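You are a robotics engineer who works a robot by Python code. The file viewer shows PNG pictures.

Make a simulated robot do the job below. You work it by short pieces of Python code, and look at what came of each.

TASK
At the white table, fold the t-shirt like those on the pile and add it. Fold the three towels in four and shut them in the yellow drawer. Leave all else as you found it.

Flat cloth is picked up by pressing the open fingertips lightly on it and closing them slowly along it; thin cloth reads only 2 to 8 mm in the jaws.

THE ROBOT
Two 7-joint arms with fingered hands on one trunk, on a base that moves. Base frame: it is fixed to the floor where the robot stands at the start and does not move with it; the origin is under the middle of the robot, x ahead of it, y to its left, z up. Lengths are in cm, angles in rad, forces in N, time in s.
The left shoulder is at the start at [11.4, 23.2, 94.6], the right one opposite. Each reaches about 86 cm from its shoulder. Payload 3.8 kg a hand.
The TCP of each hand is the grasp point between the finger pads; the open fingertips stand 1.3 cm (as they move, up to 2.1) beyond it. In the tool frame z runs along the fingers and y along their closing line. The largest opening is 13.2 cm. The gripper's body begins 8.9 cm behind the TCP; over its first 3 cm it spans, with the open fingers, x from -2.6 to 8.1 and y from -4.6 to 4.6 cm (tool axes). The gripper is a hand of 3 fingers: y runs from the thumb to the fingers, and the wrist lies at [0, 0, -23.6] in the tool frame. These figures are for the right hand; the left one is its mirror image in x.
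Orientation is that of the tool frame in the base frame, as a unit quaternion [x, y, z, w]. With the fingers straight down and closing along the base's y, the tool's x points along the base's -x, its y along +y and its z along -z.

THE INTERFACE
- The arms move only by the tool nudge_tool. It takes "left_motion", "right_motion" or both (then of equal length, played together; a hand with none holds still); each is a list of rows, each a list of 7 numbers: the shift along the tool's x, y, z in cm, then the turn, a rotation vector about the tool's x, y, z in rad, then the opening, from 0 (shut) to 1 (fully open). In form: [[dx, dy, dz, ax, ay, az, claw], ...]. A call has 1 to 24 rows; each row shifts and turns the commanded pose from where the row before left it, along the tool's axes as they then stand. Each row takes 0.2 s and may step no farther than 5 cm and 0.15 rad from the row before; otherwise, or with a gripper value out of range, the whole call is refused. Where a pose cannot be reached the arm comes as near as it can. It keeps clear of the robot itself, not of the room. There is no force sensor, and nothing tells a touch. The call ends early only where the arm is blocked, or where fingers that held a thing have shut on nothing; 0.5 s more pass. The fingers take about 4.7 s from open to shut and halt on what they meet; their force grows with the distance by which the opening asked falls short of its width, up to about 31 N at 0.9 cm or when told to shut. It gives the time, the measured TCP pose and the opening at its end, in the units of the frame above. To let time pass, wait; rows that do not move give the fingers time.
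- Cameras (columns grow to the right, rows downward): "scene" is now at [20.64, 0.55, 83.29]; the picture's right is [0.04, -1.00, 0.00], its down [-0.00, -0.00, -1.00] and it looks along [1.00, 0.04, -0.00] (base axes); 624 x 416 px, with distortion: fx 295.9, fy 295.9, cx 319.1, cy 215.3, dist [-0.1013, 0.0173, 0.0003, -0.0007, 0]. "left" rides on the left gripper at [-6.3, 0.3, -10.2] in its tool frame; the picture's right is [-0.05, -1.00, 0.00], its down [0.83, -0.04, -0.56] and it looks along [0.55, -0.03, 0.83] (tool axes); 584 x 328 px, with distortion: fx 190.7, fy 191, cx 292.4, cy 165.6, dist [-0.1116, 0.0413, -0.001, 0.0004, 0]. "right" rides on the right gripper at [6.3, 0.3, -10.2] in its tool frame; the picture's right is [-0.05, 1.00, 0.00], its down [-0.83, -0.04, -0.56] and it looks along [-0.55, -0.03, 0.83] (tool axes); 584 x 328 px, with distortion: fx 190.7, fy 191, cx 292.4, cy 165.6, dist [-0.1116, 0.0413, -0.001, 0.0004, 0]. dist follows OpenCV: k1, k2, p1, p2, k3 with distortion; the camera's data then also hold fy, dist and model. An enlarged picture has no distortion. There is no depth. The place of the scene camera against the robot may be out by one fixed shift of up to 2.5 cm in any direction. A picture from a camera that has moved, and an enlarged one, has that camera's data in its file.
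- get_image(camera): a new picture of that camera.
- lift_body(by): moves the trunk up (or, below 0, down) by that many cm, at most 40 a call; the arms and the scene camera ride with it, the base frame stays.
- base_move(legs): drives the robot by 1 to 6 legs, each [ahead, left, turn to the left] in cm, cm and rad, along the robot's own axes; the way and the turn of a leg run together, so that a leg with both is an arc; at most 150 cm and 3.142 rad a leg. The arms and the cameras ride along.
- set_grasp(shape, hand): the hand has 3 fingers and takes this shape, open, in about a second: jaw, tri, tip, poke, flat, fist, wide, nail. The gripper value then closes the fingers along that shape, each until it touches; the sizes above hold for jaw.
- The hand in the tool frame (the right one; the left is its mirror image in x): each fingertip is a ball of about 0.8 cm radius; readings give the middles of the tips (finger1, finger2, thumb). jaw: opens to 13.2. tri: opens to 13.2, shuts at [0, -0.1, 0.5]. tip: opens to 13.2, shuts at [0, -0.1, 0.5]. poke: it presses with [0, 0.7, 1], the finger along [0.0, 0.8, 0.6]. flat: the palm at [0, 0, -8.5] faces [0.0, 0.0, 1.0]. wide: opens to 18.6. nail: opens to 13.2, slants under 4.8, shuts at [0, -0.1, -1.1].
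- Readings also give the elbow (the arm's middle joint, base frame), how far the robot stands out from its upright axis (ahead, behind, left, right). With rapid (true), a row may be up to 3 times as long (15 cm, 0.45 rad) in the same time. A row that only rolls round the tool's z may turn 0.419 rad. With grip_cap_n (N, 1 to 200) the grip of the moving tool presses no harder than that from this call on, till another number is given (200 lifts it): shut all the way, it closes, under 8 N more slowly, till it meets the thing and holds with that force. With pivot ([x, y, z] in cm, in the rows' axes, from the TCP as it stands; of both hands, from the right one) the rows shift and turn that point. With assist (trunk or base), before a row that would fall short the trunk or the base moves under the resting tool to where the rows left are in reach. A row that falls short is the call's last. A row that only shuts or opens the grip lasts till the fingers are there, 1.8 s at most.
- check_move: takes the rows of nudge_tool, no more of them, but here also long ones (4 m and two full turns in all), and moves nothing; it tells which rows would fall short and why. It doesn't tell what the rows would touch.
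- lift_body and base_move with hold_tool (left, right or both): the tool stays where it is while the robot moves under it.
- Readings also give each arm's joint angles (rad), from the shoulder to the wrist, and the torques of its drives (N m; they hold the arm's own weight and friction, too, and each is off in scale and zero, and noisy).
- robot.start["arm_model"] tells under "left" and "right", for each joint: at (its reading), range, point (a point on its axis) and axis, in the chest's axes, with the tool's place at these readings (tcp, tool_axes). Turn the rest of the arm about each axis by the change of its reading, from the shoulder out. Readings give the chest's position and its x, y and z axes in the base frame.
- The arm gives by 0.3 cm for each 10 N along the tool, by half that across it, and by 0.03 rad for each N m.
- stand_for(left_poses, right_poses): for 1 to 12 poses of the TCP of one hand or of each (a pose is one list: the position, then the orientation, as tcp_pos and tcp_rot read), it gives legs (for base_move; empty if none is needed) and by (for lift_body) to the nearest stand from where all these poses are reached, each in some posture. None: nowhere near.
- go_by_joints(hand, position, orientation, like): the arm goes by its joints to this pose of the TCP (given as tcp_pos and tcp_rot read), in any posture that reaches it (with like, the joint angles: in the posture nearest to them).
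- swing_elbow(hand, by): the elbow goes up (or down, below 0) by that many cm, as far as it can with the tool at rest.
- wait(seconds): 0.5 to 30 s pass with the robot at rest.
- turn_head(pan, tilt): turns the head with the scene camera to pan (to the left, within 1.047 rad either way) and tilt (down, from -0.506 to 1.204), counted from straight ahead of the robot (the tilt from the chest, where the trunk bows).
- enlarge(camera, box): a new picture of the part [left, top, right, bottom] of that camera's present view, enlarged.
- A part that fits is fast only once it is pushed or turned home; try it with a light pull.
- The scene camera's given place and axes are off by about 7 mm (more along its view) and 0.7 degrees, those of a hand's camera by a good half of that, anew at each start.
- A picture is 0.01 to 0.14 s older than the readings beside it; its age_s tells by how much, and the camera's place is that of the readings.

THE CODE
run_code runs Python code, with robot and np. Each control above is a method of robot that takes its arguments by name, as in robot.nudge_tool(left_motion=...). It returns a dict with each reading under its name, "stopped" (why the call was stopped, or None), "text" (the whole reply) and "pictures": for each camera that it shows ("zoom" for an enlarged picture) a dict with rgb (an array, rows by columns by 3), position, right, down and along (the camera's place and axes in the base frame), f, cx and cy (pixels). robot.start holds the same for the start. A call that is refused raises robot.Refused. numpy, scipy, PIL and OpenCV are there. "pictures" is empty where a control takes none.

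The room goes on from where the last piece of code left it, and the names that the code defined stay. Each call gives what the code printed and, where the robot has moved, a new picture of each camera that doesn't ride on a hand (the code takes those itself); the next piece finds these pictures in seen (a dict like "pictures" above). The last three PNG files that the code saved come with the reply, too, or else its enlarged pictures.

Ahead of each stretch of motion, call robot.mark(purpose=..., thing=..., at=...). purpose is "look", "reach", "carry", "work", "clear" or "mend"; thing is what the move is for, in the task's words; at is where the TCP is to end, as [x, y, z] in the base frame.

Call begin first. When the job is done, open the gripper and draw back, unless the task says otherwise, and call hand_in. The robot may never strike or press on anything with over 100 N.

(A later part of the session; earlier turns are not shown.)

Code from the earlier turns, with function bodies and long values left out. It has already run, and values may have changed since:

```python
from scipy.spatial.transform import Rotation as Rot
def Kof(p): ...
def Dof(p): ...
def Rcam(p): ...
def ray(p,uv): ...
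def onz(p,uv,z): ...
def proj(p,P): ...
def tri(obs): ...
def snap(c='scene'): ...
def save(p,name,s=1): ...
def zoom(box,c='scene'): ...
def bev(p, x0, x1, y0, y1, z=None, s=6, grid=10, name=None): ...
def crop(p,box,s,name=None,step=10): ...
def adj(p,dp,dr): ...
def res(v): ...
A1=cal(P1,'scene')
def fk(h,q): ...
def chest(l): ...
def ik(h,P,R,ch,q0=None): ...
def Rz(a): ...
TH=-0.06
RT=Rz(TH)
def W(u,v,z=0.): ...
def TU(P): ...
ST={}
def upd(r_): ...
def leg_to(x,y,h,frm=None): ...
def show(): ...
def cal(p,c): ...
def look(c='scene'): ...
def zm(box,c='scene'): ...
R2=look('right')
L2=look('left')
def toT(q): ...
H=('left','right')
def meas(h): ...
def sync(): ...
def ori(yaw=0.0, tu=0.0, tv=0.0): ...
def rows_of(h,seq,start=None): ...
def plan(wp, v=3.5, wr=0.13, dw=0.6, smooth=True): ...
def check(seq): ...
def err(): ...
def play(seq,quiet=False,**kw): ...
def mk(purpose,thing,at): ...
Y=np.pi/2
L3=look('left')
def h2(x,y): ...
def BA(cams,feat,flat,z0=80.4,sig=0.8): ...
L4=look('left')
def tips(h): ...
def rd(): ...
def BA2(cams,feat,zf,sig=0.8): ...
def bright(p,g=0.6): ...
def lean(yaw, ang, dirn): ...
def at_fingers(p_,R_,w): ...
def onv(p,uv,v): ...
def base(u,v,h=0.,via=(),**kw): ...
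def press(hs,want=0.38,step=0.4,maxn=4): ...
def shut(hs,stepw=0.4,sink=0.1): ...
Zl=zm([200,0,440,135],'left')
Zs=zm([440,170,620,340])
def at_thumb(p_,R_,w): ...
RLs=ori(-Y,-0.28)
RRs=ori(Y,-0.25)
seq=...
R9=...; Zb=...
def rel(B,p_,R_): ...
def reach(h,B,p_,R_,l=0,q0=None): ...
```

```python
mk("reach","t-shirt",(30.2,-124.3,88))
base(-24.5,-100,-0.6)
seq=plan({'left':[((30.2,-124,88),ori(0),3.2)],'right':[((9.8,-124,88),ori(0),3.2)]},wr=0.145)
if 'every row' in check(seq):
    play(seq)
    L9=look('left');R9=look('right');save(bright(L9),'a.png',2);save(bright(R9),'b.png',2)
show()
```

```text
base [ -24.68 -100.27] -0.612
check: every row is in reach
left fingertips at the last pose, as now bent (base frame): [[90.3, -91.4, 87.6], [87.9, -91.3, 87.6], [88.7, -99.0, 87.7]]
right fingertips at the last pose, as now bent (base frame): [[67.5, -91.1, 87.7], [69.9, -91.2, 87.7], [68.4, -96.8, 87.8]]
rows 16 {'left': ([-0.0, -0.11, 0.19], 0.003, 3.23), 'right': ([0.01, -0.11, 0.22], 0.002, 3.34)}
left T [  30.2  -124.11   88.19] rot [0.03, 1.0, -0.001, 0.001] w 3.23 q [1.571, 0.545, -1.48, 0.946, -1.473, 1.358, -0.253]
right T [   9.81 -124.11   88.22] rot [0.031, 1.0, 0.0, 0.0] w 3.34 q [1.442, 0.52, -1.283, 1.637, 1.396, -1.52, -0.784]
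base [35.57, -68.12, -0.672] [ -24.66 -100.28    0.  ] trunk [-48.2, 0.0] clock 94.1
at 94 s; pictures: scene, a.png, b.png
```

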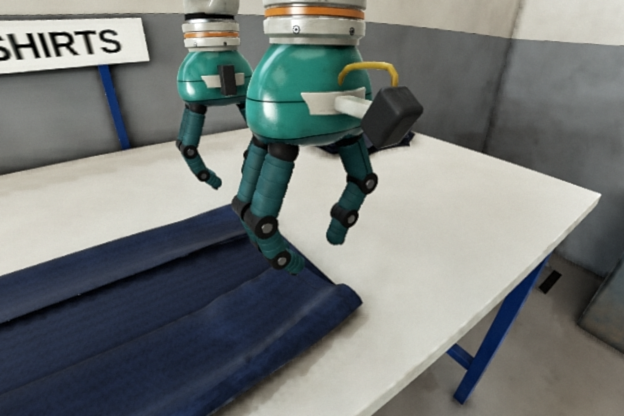

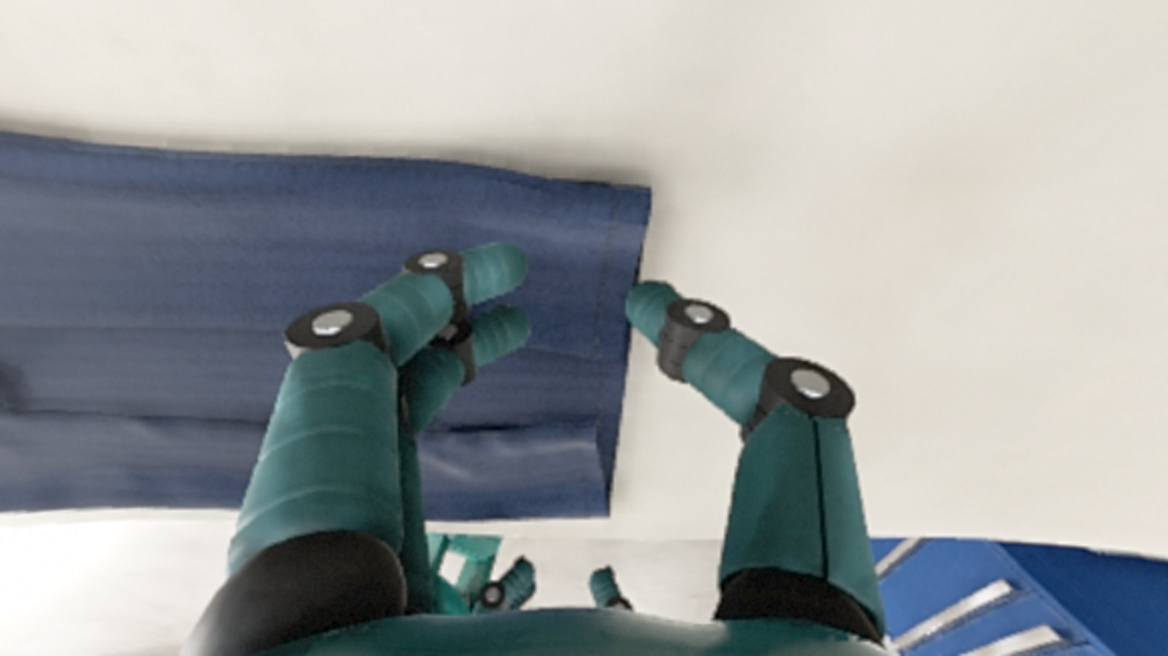

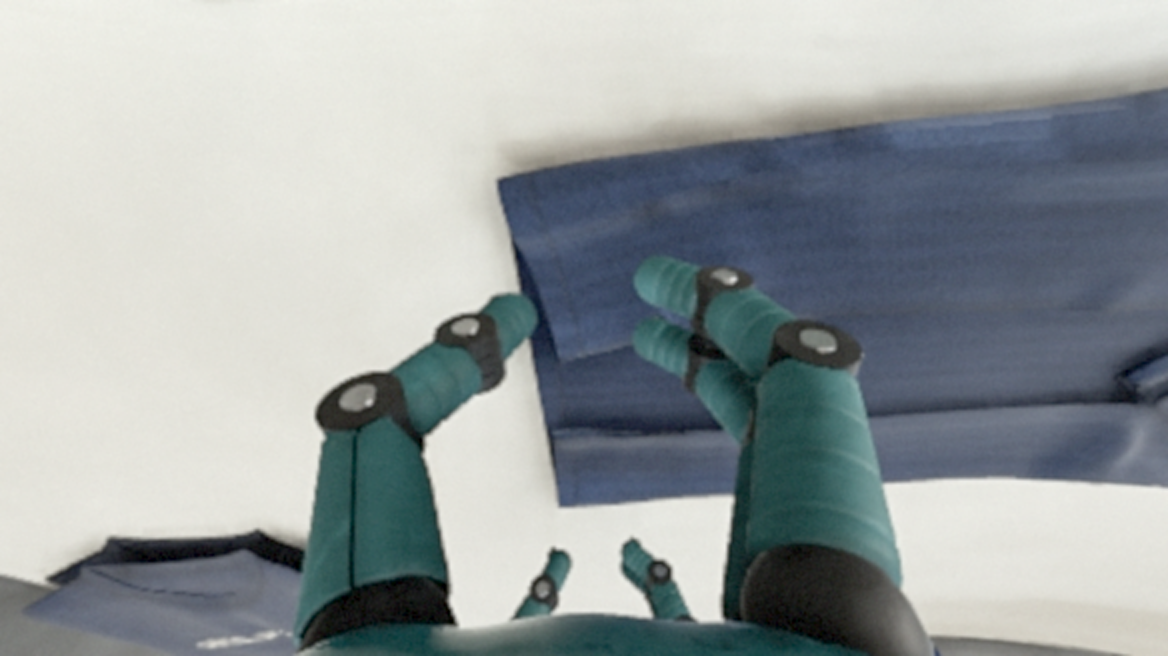

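```python
print(tri([(L9,h2(651,187)),(R9,h2(560,506))]),tri([(L9,h2(609,516)),(R9,h2(498,180))]))
print(onz(L9,[h2(651,187),h2(640,270),h2(560,178),h2(450,161)],81.3),onz(R9,[h2(498,180),h2(514,243),h2(540,300),h2(560,360),h2(600,160)],81.1))
S=look();save(zm([470,180,624,380]),'a.png',1.5)
```

```text
(array([  32.69, -127.25,   80.99]), [0.2811312358269683, 0.28113123582694727]) (array([   6.83, -127.52,   81.43]), [0.3228751115739079, 0.32287511157395715])
[[  32.77 -126.91   81.3 ]
 [  28.79 -126.9    81.3 ]
 [  32.95 -122.92   81.3 ]
 [  33.51 -118.19   81.3 ]] [[   6.9  -127.93   81.1 ]
 [   9.9  -127.65   81.1 ]
 [  13.11 -126.75   81.1 ]
 [  17.17 -126.06   81.1 ]
 [   6.34 -123.35   81.1 ]]
at 94 s; pictures: a.png
```

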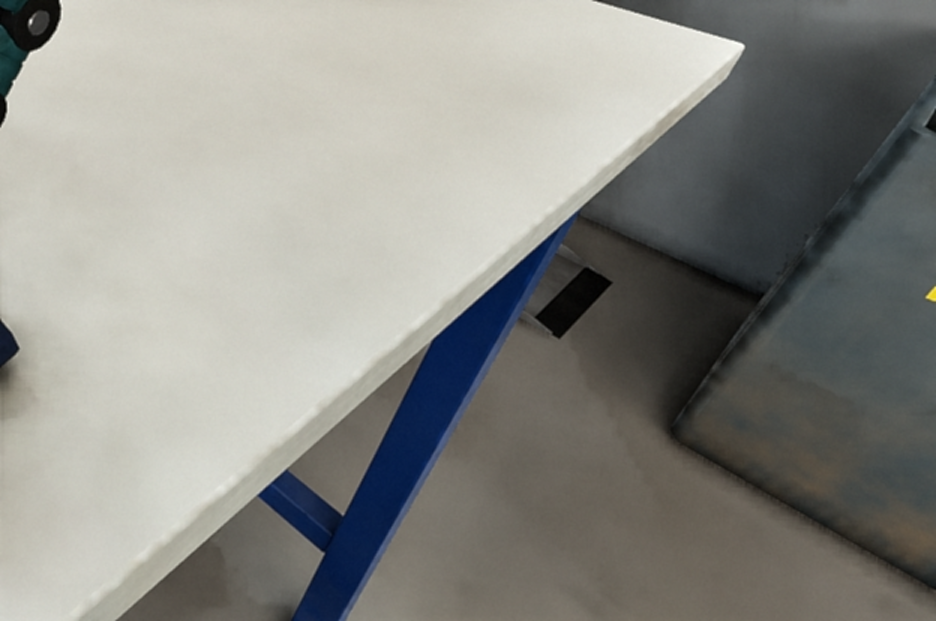

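```python
Zf=zm([470,180,624,380])
print(Zf['position'])
print('floor pts',onz(Zf,np.array([(675,435),(935,588),(585,218),(760,297),(560,335),(610,285)])/1.5,0))
print('table corner',onz(Zf,np.array([(743,45)])/1.5,80))
print('leg foot',onz(S,[(458,402)],0))
print('L2 box',onz(L2,[h2(985,340),h2(1145,378)],0),'L3',onz(L3,[h2(455,518),h2(520,520),h2(480,605)],0),'L4',onz(L4,[h2(452,536)],0), 'R2',onz(R2,[h2(90,70),h2(148,352),h2(0,415)],0))
print('wall base P0/P1',onz(toT(A1),[(380,296),(450,284),(600,266),(40,333)],0))
for v in(-215,-235,-260,-300):
    w=W(40,v);print(v,robot.stand_for(left_poses=[list(W(50,-160,90))+list(Rot.from_matrix(RT@ori(Y)).as_quat())])['text'] if v==-215 else '')
```

```text
[  -6.38 -112.09  103.45]
floor pts [[ -11.38 -252.25    0.  ]
 [ -37.94 -251.5     0.  ]
 [  16.53 -301.16    0.  ]
 [ -10.52 -301.12    0.  ]
 [   6.62 -260.68    0.  ]
 [   6.27 -282.23    0.  ]]
table corner [[  -0.12 -184.57   80.  ]]
leg foot [[   4.16 -179.2     0.  ]]
L2 box [[ -47.1  -249.21    0.  ]
 [ -61.85 -325.68    0.  ]] L3 [[ -51.24 -249.62    0.  ]
 [ -18.71 -248.66    0.  ]
 [ -52.59 -361.14    0.  ]] L4 [[ -51.61 -251.57    0.  ]] R2 [[ -13.37 -254.98    0.  ]
 [  81.33 -314.66    0.  ]
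 [ 114.6  -399.49    0.  ]]
wall base P0/P1 [[  81.27  -95.52    0.  ]
 [  83.08 -141.37    0.  ]
 [  76.5  -261.72    0.  ]
 [  79.45   78.56    0.  ]]
-215 legs: [[37.5, -30.0, 0.0]]
by: -10.0
-235 
-260 
-300
at 94 s; pictures: scene, 162_zoom.png
```

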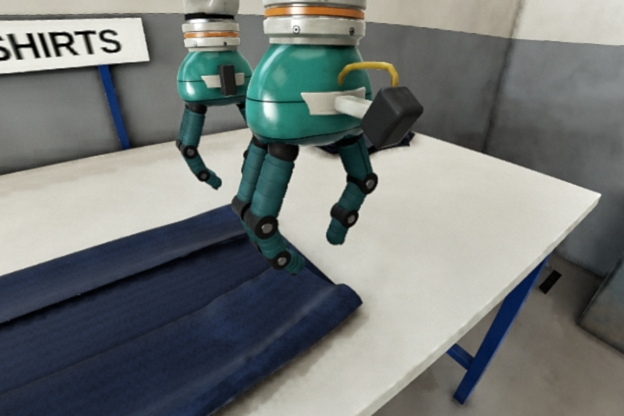

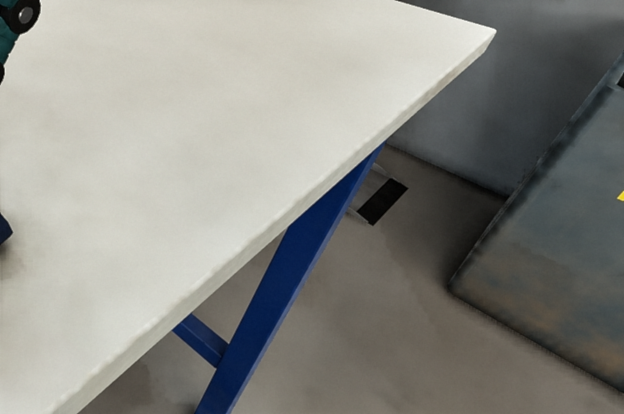

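```python
sync()
mk("reach","t-shirt",(30.2,-123.7,81.8))
play(plan({'left':[((30.2,-123.7,83.5),None,3.8),((30.2,-123.7,81.9),)],'right':[((9.7,-124.2,83.5),None,3.8),((9.7,-124.2,81.5),)]},v=[2.5,1.0]))
press(H)
mk("work","t-shirt",(30.2,-123.7,81.8))
shut(H);rd()
save(bright(zm([200,70,380,200],'left')),'a.png',1.6);save(bright(zm([200,70,380,200],'right')),'b.png',1.6)
```

```text
rows 4 {'left': ([0.02, 0.01, 0.4], 0.005, 3.89), 'right': ([-0.03, 0.05, 0.15], 0.0, 3.83)}
 dz {'left': 0.4, 'right': 0.15} z {'left': 82.3, 'right': 81.65}
 dz {'left': 0.41, 'right': 0.31} z {'left': 82.31, 'right': 81.58}
rows 11 {'left': ([0.03, 0.07, 0.29], 0.003, 1.26), 'right': ([0.01, 0.11, 0.22], 0.002, 1.14)}
  left dz 0.29 w 1.26 tips [ 1.01  0.27  1.01  0.32 -0.84  0.09] tq [15.33, 3.86, 3.82, -0.54, 0.03, -0.17, -0.05]
  right dz 0.22 w 1.14 tips [ 0.96  0.3   0.93  0.24 -0.67  0.07] tq [14.41, 3.79, 4.54, 0.8, -0.02, -0.2, 0.0]
at 99 s; pictures: scene, a.png, b.png
```

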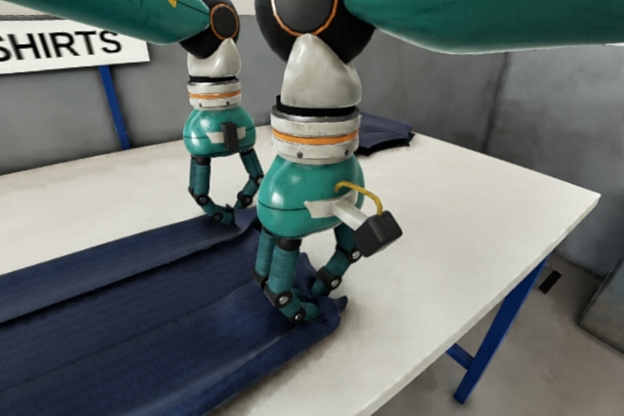

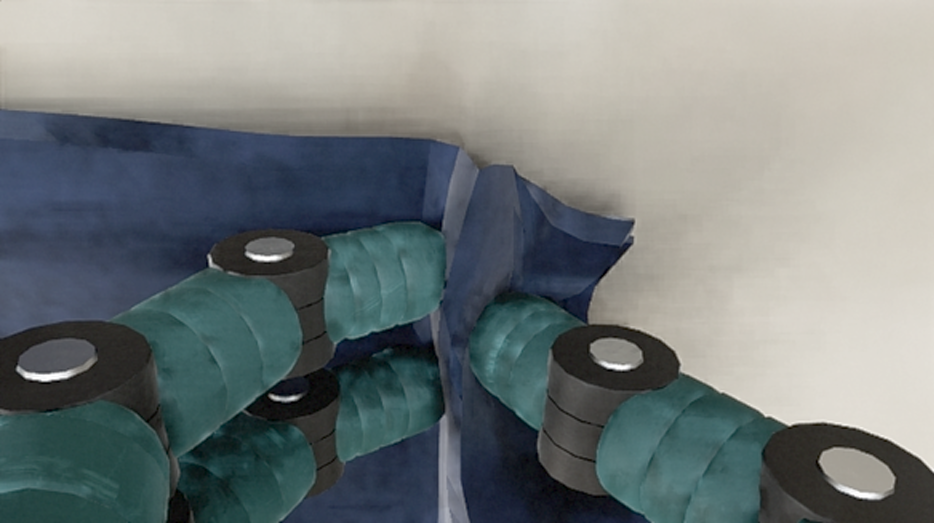

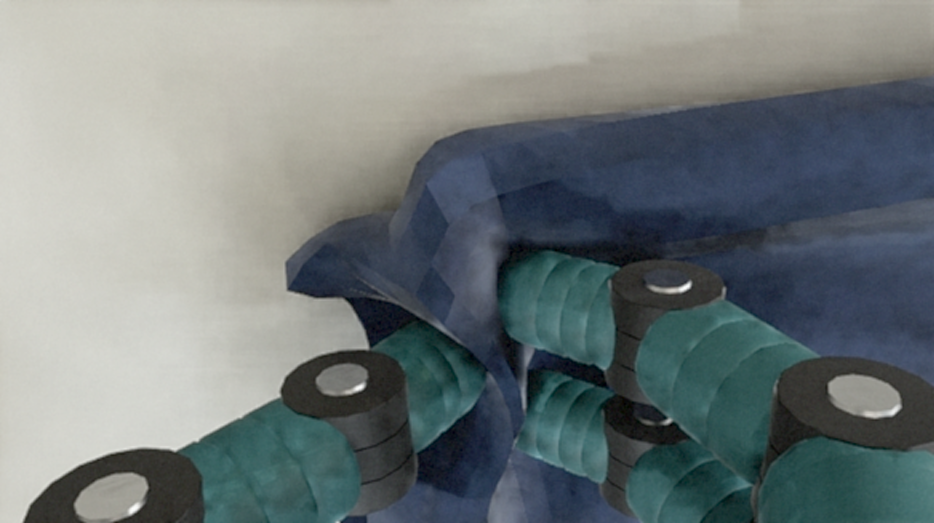

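```python
def curB():
    b=ST['robot x, y, heading'];t=TU([b[0],b[1],0]);return (t[0],t[1],b[2]-TH)
def xfer(B,p_,R_):
    P,Rr=rel(B,p_,R_);C=curB();return Rz(C[2])@P+[C[0],C[1],0],Rz(C[2])@Rr
def vcheck(B,wp):
    seq=plan({h:[xfer(B,w[0],w[1]) for w in wp[h]] for h in wp},v=4.5,wr=.14)
    return check(seq)
for B in[(-27,-45,-0.55),(-28,-48,-0.45)]:
    vcheck(B,{'left':[((30.2,-72,98),ori(0,0,-.2)),((30.2,-63,86),ori(0,0,-.75))],'right':[((9.7,-72,98),ori(0,0,-.2)),((9.7,-63,86),ori(0,0,-.75))]})
mk("work","t-shirt",(30.2,-117,97))
seq=plan({'left':[((30.2,-122.5,88),ori(0,0,-.05)),((30.2,-117,97),ori(0,0,-.15))],'right':[((9.7,-123,87.6),ori(0,0,-.05)),((9.7,-117.5,96.6),ori(0,0,-.15))]},v=2.5)
check(seq)
```

```text
check: every row is in reach
left fingertips at the last pose, as now bent (base frame): [[91.4, -92.5, 85.0], [89.0, -92.2, 85.0], [90.1, -93.6, 86.5]]
right fingertips at the last pose, as now bent (base frame): [[68.7, -89.7, 85.0], [71.1, -90.0, 85.0], [69.8, -91.0, 86.3]]
check: every row is in reach
left fingertips at the last pose, as now bent (base frame): [[90.3, -95.2, 85.0], [88.0, -94.7, 85.0], [88.9, -96.2, 86.5]]
right fingertips at the last pose, as now bent (base frame): [[68.0, -90.3, 85.1], [70.3, -90.8, 85.1], [68.9, -91.6, 86.4]]
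check: every row is in reach
left fingertips at the last pose, as now bent (base frame): [[90.6, -87.2, 96.5], [88.2, -87.0, 96.5], [89.3, -88.9, 97.0]]
right fingertips at the last pose, as now bent (base frame): [[67.7, -86.4, 96.1], [70.1, -86.5, 96.1], [68.8, -88.1, 96.6]]
at 99 s; pictures: scene
```

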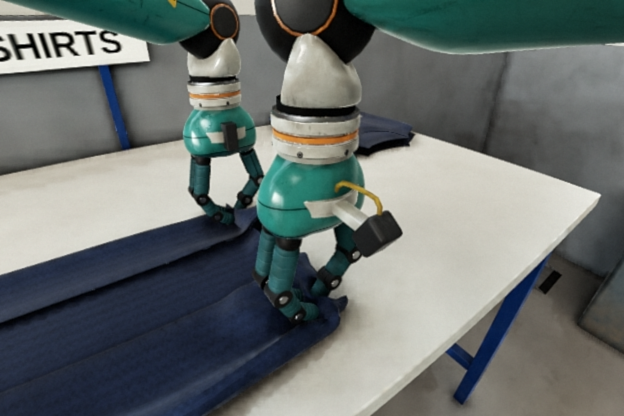

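```python
play(seq)
save(bright(look()),'a.png',1.5)
mk("work","t-shirt",(30.2,-72,97))
B=curB();base(B[0],B[1]+45,B[2]);show()
L9=look('left');save(bright(L9),'b.png',2)
```

```text
rows 7 {'left': ([0.01, 0.02, -0.05], 0.003, 1.12), 'right': ([-0.0, -0.07, -0.01], 0.005, 1.06)}
base [-25.12 -54.75] -0.604
left T [ 29.53 -71.37  96.88] rot [0.031, 0.997, -0.075, -0.003] w 1.12 q [1.59, 0.965, -1.384, 1.461, -1.433, 1.323, -0.145]
right T [  8.99 -71.99  96.53] rot [0.03, 0.997, -0.077, -0.002] w 1.06 q [1.66, 0.36, -1.26, 1.662, 1.475, -1.714, -0.555]
base [37.84, -22.65, -0.664] [-25.12 -54.75   0.  ] trunk [-48.2, -0.1] clock 105.6
at 106 s; pictures: scene, a.png, b.png
```

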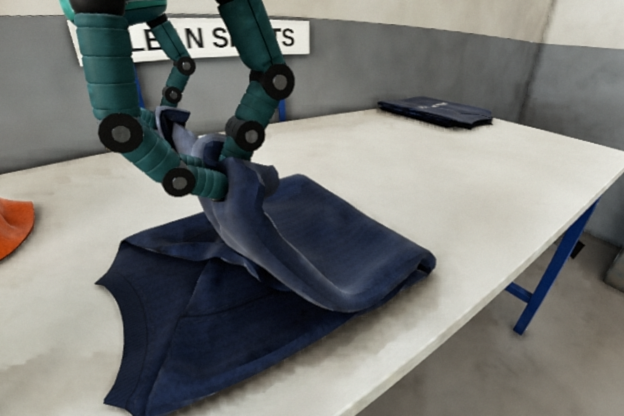

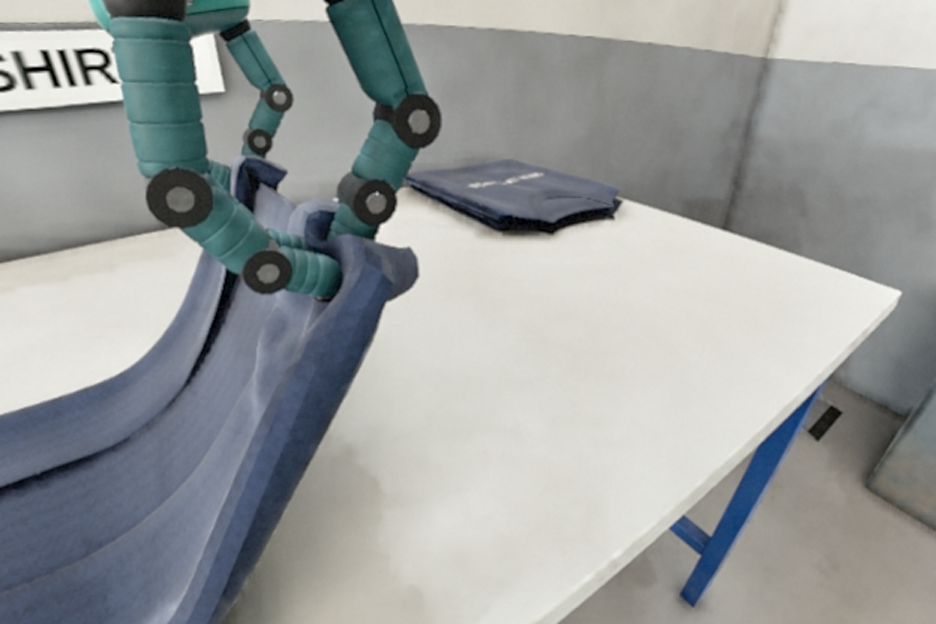

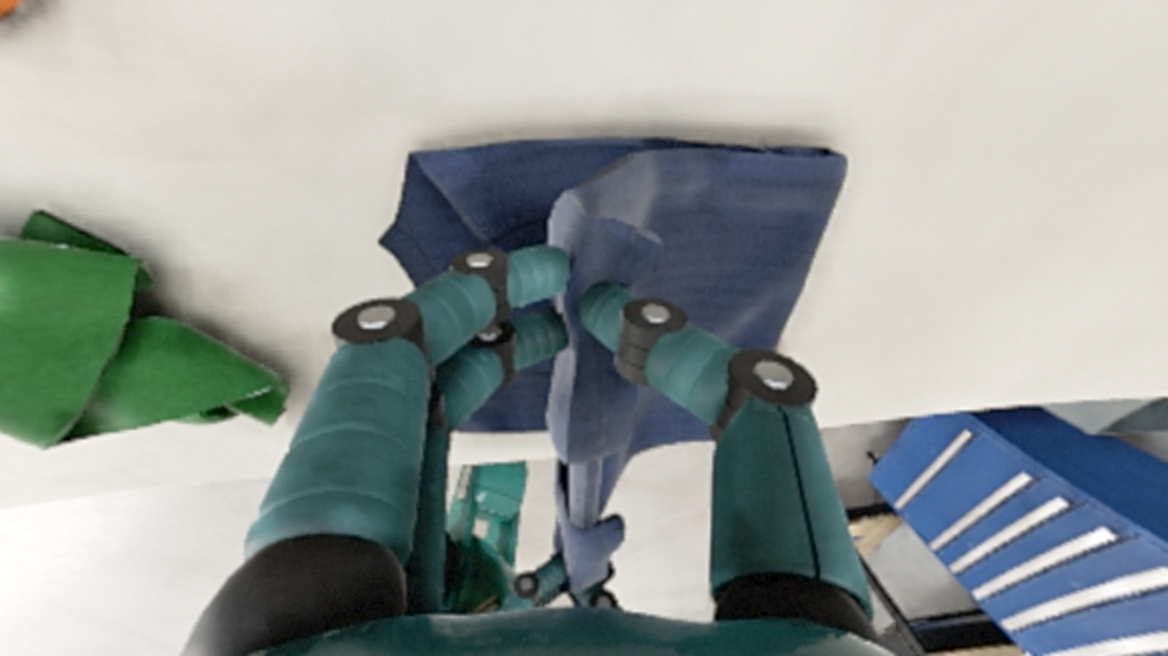

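```python
S=look()
print('collar far',tri([(S,(95,284)),(L9,h2(379,241))]),'sh far',tri([(S,(122,240)),(L9,h2(410,153))]),'fold far',tri([(S,(300,174)),(L9,h2(845,156))]))
print(onz(S,[(103,403),(135,415),(436,262)],81))
save(bright(bev(L9,-5,45,-115,-45,s=12,grid=5,z=81.5)),'a.png')
```

```text
collar far (array([ 25.95, -59.17,  80.13]), [0.05178197005724478, 0.05178197005725369]) sh far (array([ 31.91, -62.8 ,  81.19]), [0.09263661398103894, 0.09263661398103837]) fold far (array([ 32.87, -91.09,  83.05]), [0.03945470373934288, 0.03945470373935819])
[[  9.95 -59.23  81.  ]
 [  7.77 -61.19  81.  ]
 [  6.26 -93.19  81.  ]]
at 109 s; pictures: a.png
```

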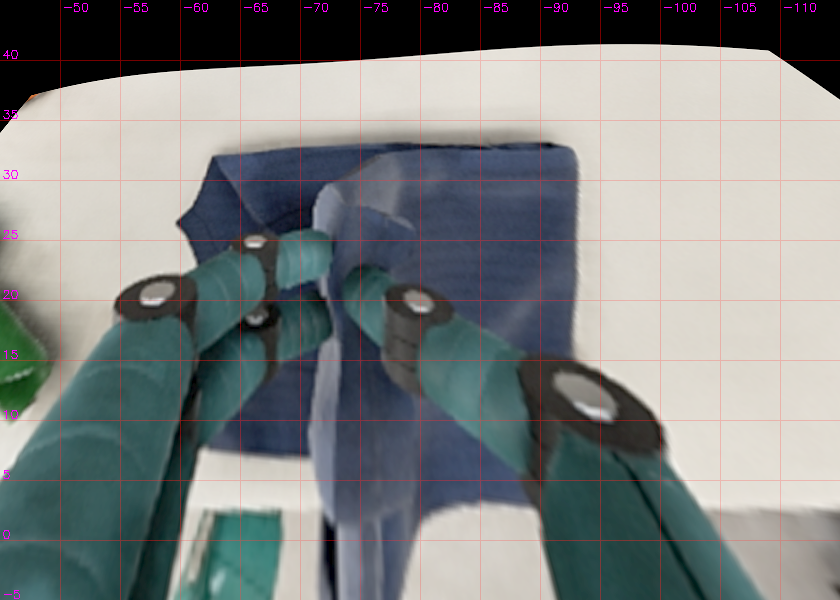

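```python
mk("work","t-shirt",(30,-65.8,85.5))
base(-27,-46,-0.55,hold_tool='both')
seq=plan({'left':[((29.8,-78,103),ori(0,0,-.3)),((30,-82,104),ori(0,0,-.4)),((30,-76,93),ori(0,0,-.6))],'right':[((9.5,-78,102.7),ori(0,0,-.3)),((9.6,-82,103.7),ori(0,0,-.4)),((9.6,-75.5,92.7),ori(0,0,-.6))]},v=2.8)
if 'every row' in check(seq):
    play(seq)
    L9=look('left');save(bright(L9),'b.png',2);S=look()
    save(bright(bev(L9,-5,45,-115,-45,s=12,grid=5,z=82)),'a.png')
```

```text
held {'left': ([-0.23, -0.17, 0.3], 0.006, 1.12), 'right': ([-0.18, -0.12, 0.19], 0.003, 1.06)}
base [-27.32 -45.85] -0.558
check: left hand would fall short: row 5 (row 5: the arm is stretched; short by 0.8 cm and 0.017 rad; another posture of the arm reaches the last pose; with assist the robot looks for a place from which the rows are in reach)
left fingertips at the last pose, as now bent (base frame): [[92.9, -46.6, 92.3], [90.5, -46.6, 92.4], [91.6, -48.0, 93.6]]
right fingertips at the last pose, as now bent (base frame): [[70.1, -44.8, 92.0], [72.5, -44.9, 92.0], [71.3, -46.1, 93.1]]
at 113 s; pictures: scene
```

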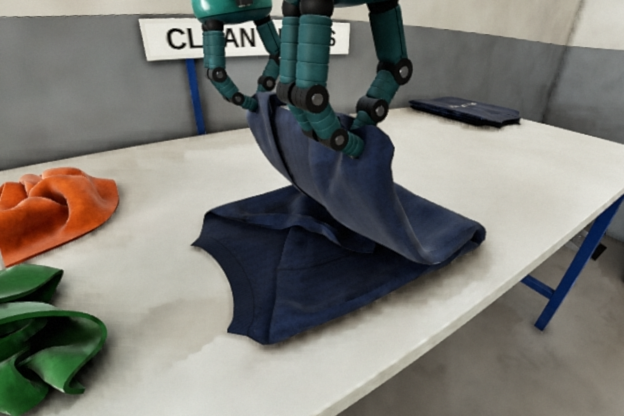

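```python
seq=plan({'left':[((29.8,-77,102),ori(0,0,-.45)),((30,-81,101),ori(0,0,-.65)),((30,-77,92),ori(0,0,-.7))],'right':[((9.5,-77,101.7),ori(0,0,-.45)),((9.6,-81,100.7),ori(0,0,-.65)),((9.6,-76.5,91.7),ori(0,0,-.7))]},v=2.8)
if 'every row' in check(seq):
    play(seq)
    L9=look('left');save(bright(L9),'b.png',2);S=look()
    save(bright(bev(L9,-5,45,-115,-45,s=12,grid=5,z=82)),'a.png')
```

```text
check: every row is in reach
left fingertips at the last pose, as now bent (base frame): [[92.8, -47.7, 91.3], [90.4, -47.7, 91.3], [91.5, -49.0, 92.7]]
right fingertips at the last pose, as now bent (base frame): [[70.1, -45.8, 90.9], [72.5, -45.9, 90.9], [71.2, -47.0, 92.2]]
rows 8 {'left': ([0.16, -0.03, 0.11], 0.003, 1.03), 'right': ([0.05, 0.0, 0.08], 0.005, 0.92)}
at 116 s; pictures: scene, b.png, a.png
```

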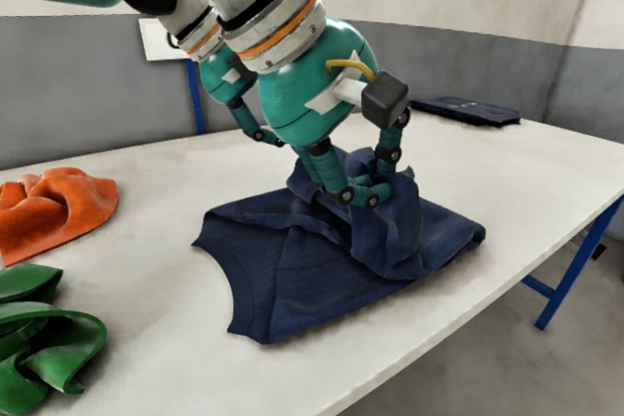

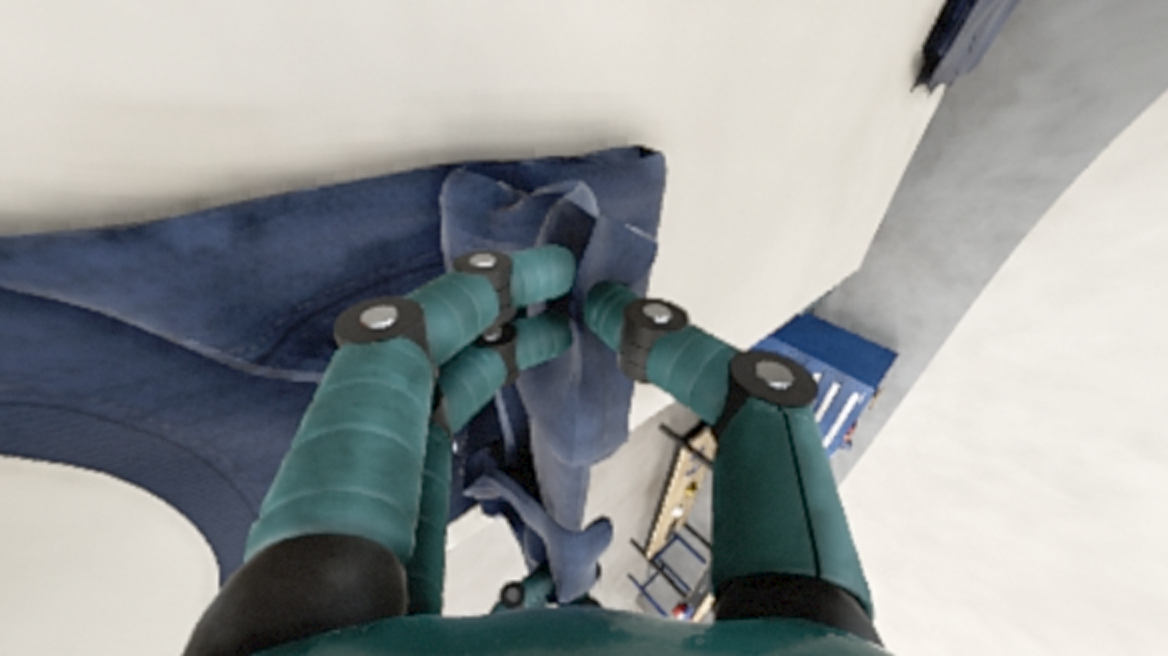

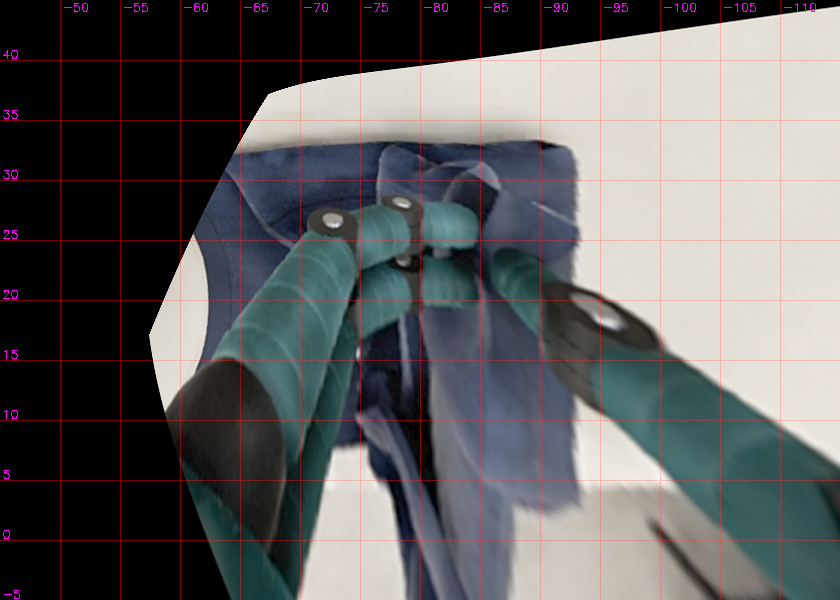

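```python
mk("work","t-shirt",(30,-61.5,85.7))
seq=plan({'left':[((30.4,-68,95),ori(0,0,-.7)),((30.4,-62.5,89.5),ori(0,0,-.75)),((30.4,-61.3,85.7),ori(0,0,-.8))],'right':[((9.4,-68.5,94.7),ori(0,0,-.7)),((9.4,-63.2,89.2),ori(0,0,-.72)),((9.4,-62.2,85.3),ori(0,0,-.75))]},v=2.5)
if 'every row' in check(seq):
    play(seq)
    L9=look('left');save(bright(L9),'b.png',2);R9=look('right');save(bright(R9),'c.png',2);S=look()
    save(bright(bev(L9,-5,45,-115,-45,s=12,grid=5,z=82)),'a.png')
```

```text
check: every row is in reach
left fingertips at the last pose, as now bent (base frame): [[94.1, -32.2, 85.0], [91.7, -32.2, 85.1], [92.9, -33.4, 86.5]]
right fingertips at the last pose, as now bent (base frame): [[70.7, -31.6, 84.6], [73.1, -31.8, 84.7], [71.9, -32.7, 85.8]]
rows 9 {'left': ([0.07, -0.1, 0.22], 0.004, 1.03), 'right': ([0.11, 0.07, 0.11], 0.005, 0.92)}
at 119 s; pictures: scene, b.png, c.png, a.png
```

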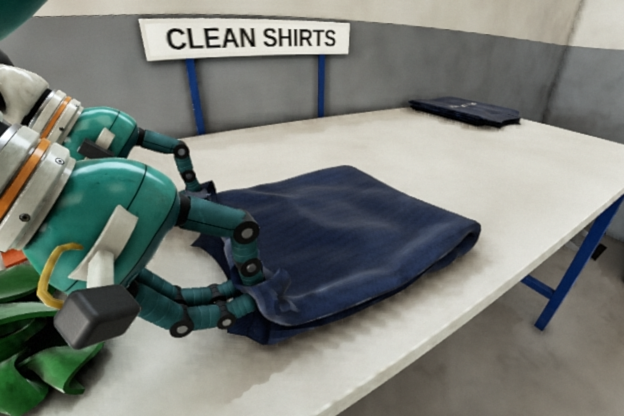

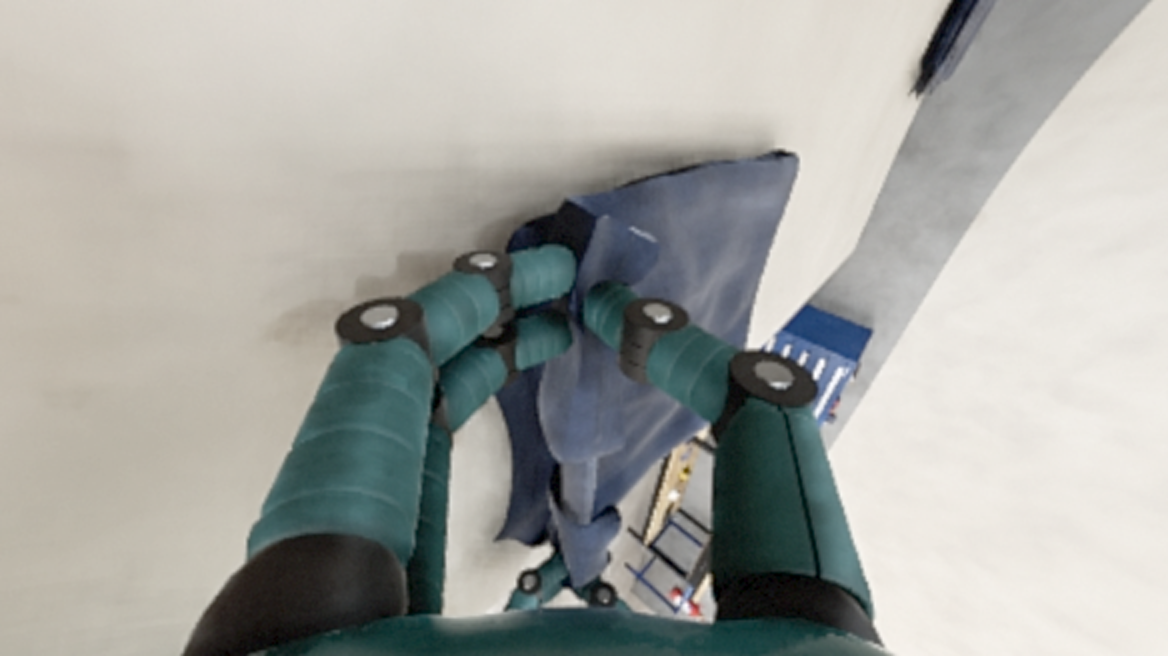

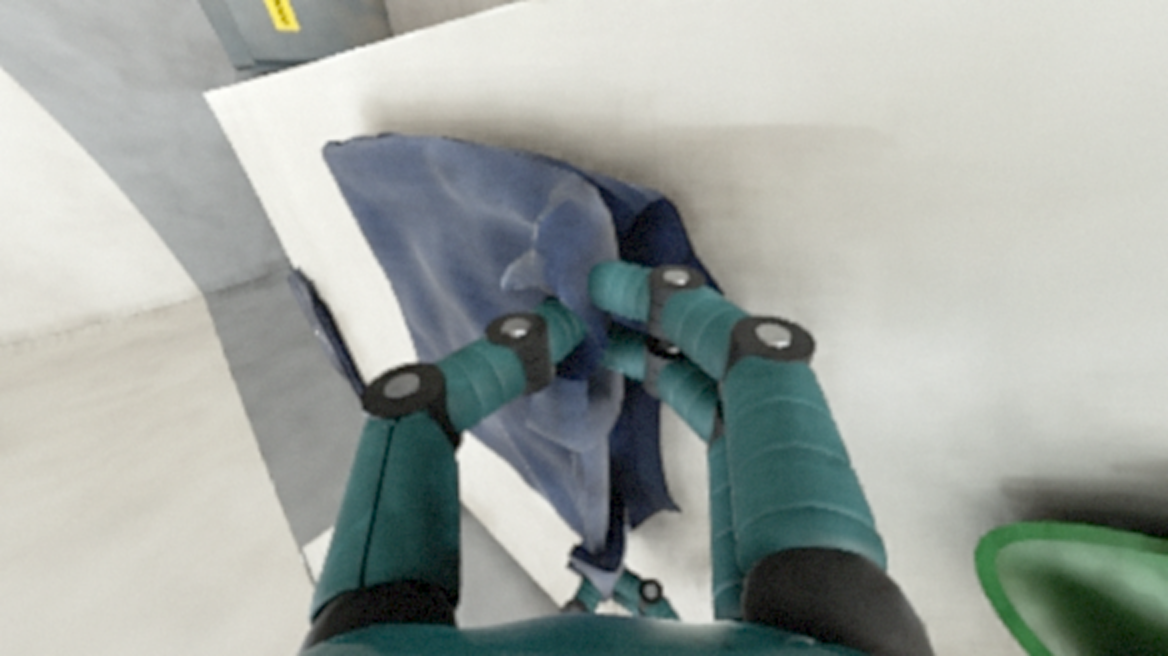

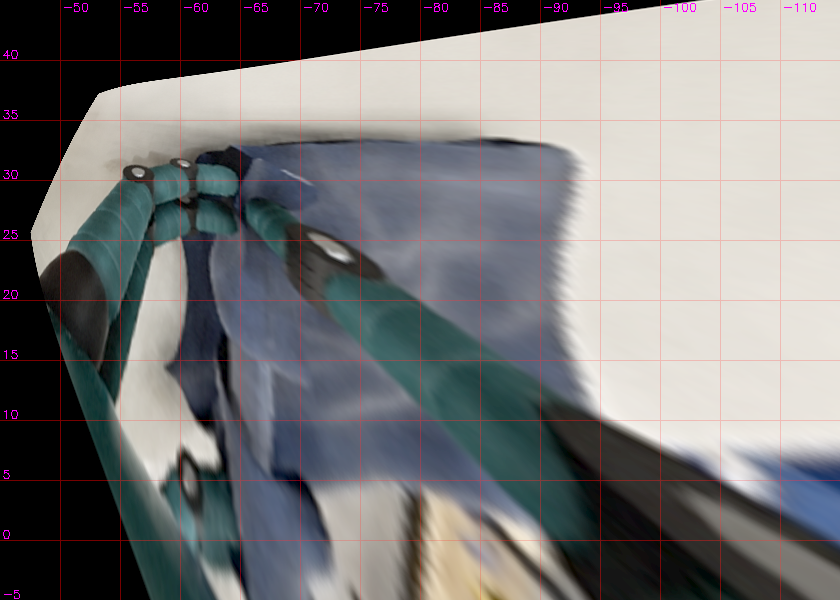

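```python
mk("clear","t-shirt",(30,-62,93))
seq=plan({'left':[((30.4,-60.8,85.7),ori(0,0,-.55),2.6),((30.4,-58.5,84.2),ori(0,0,-.15),2.8),((30.4,-55.8,83.8),ori(0,0,.1),2.8),((30.4,-56.5,89),ori(0,0,0),3.5),((29,-66,95),ori(0),4)],
'right':[((9.4,-61.6,85.3),ori(0,0,-.55),2.6),((9.4,-59.3,83.9),ori(0,0,-.15),2.8),((9.4,-56.5,83.5),ori(0,0,.1),2.8),((9.4,-57,89),ori(0,0,0),3.5),((10,-66,95),ori(0),4)]},v=[1.2,1.5,1.4,3.5,3.5],smooth=False)
if 'every row' in check(seq):
    play(seq)
    L9=look('left');save(bright(L9),'b.png',2);R9=look('right');save(bright(R9),'c.png',2);S=look()
    Zb=zm([170,150,500,370]);save(bright(Zb),'a.png',2)
```

```text
check: every row is in reach
left fingertips at the last pose, as now bent (base frame): [[92.5, -36.4, 94.9], [90.1, -36.3, 94.9], [91.2, -38.2, 95.0]]
right fingertips at the last pose, as now bent (base frame): [[71.1, -35.0, 94.8], [73.5, -35.2, 94.8], [72.2, -36.7, 95.0]]
rows 15 {'left': ([0.05, -0.13, 0.21], 0.007, 3.81), 'right': ([0.03, -0.05, 0.13], 0.006, 3.93)}
at 123 s; pictures: scene, b.png, c.png, a.png
```

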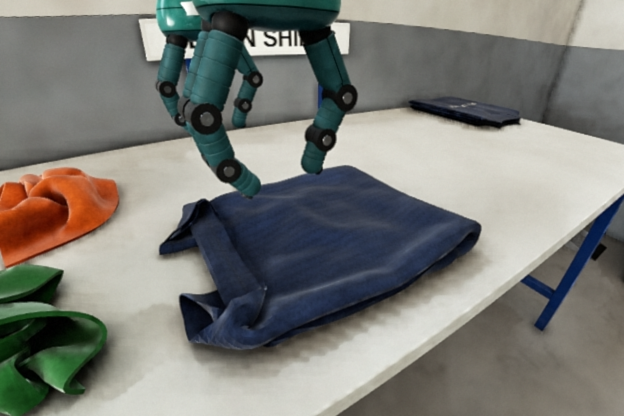

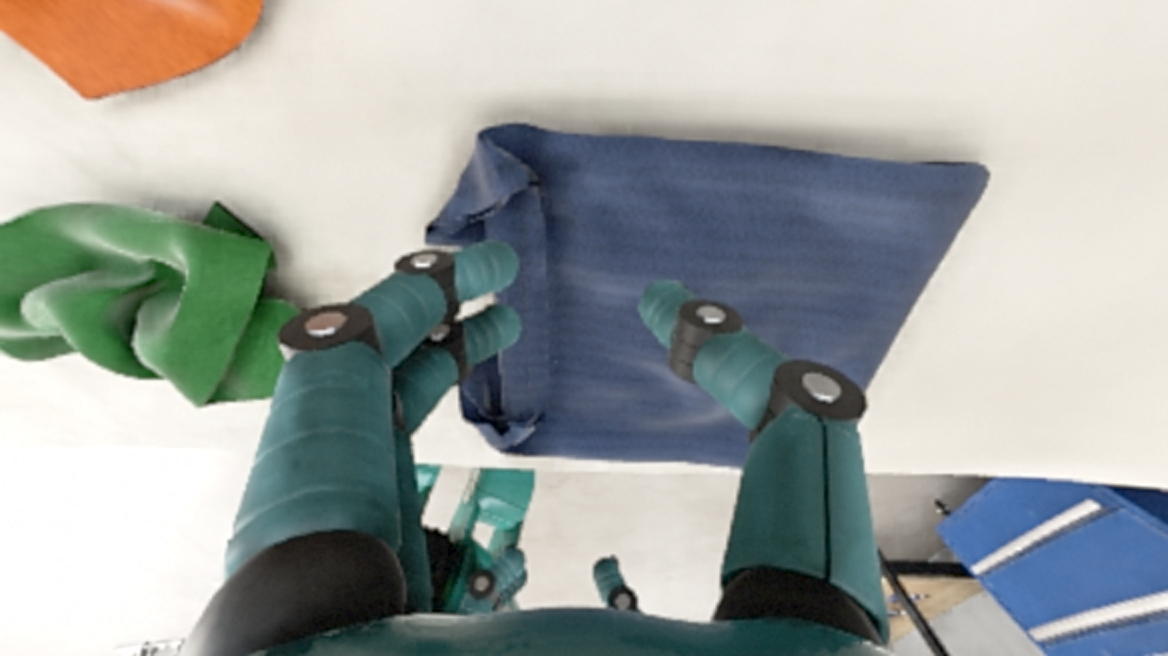

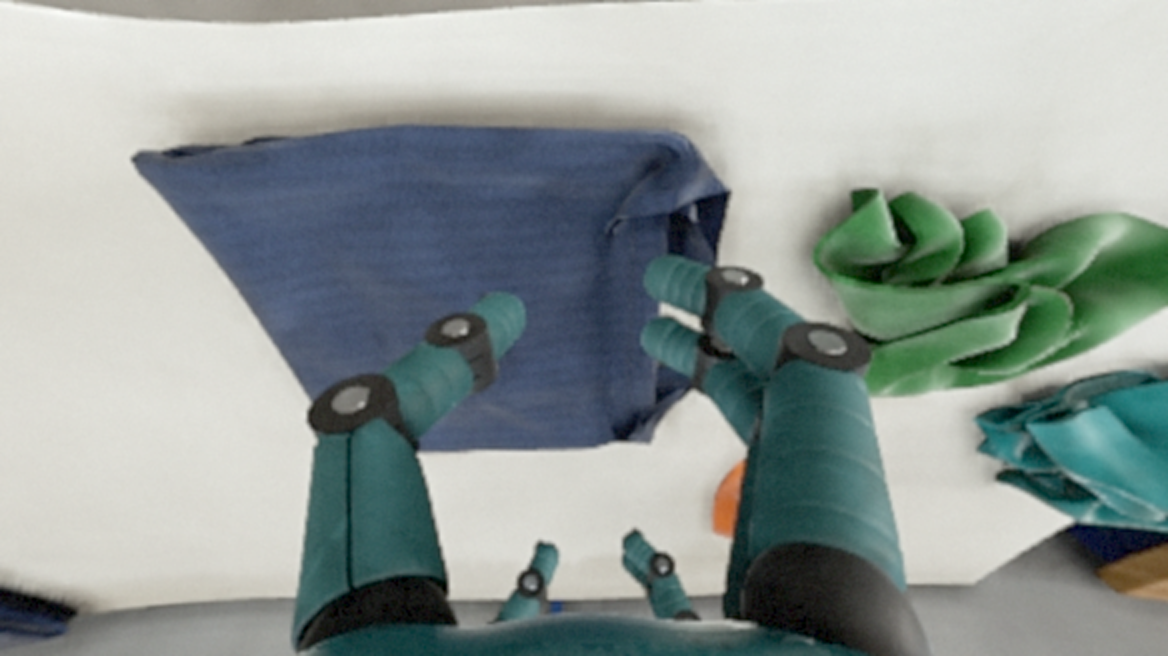

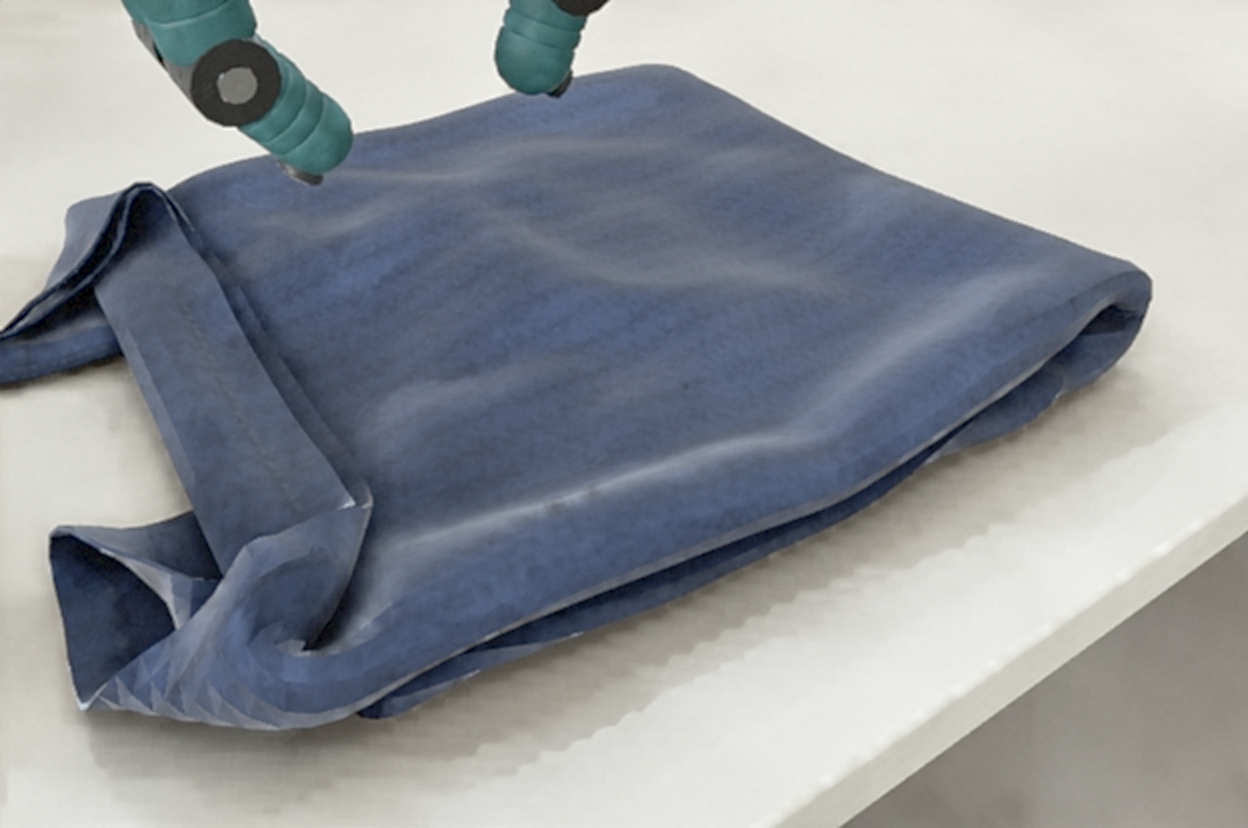

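```python
Zl=zm([195,50,330,240],'left');Zr=zm([270,50,400,230],'right')
save(bright(Zl),'a.png',2);save(bright(Zr),'b.png',2)
print(tri([(Zb,np.array((365,500))/2),(R9,h2(612,230)),(L9,h2(541,417))]))
print(tri([(Zb,np.array((145,185))/2),(L9,h2(535,178))]))
print(tri([(Zb,np.array((82,710))/2),(R9,h2(730,192))]))
print(tri([(Zb,np.array((1150,285))/2),(R9,h2(132,158))]),tri([(Zb,np.array((680,68))/2),(L9,h2(988,172))]))
```

```text
(array([ 11.55, -63.83,  82.8 ]), [0.2353754409734883, 0.7128785453845936, 0.49890695410246316])
(array([ 30.84, -63.01,  83.67]), [0.291745541011844, 0.29174554101184486])
(array([ 10.37, -56.18,  80.58]), [0.5422802769272972, 0.5422802769272932])
(array([  5.76, -90.66,  83.76]), [0.34092185139161785, 0.3409218513916097]) (array([ 32.68, -90.85,  82.05]), [0.08912078692687223, 0.08912078692691251])
at 123 s; pictures: a.png, b.png
```

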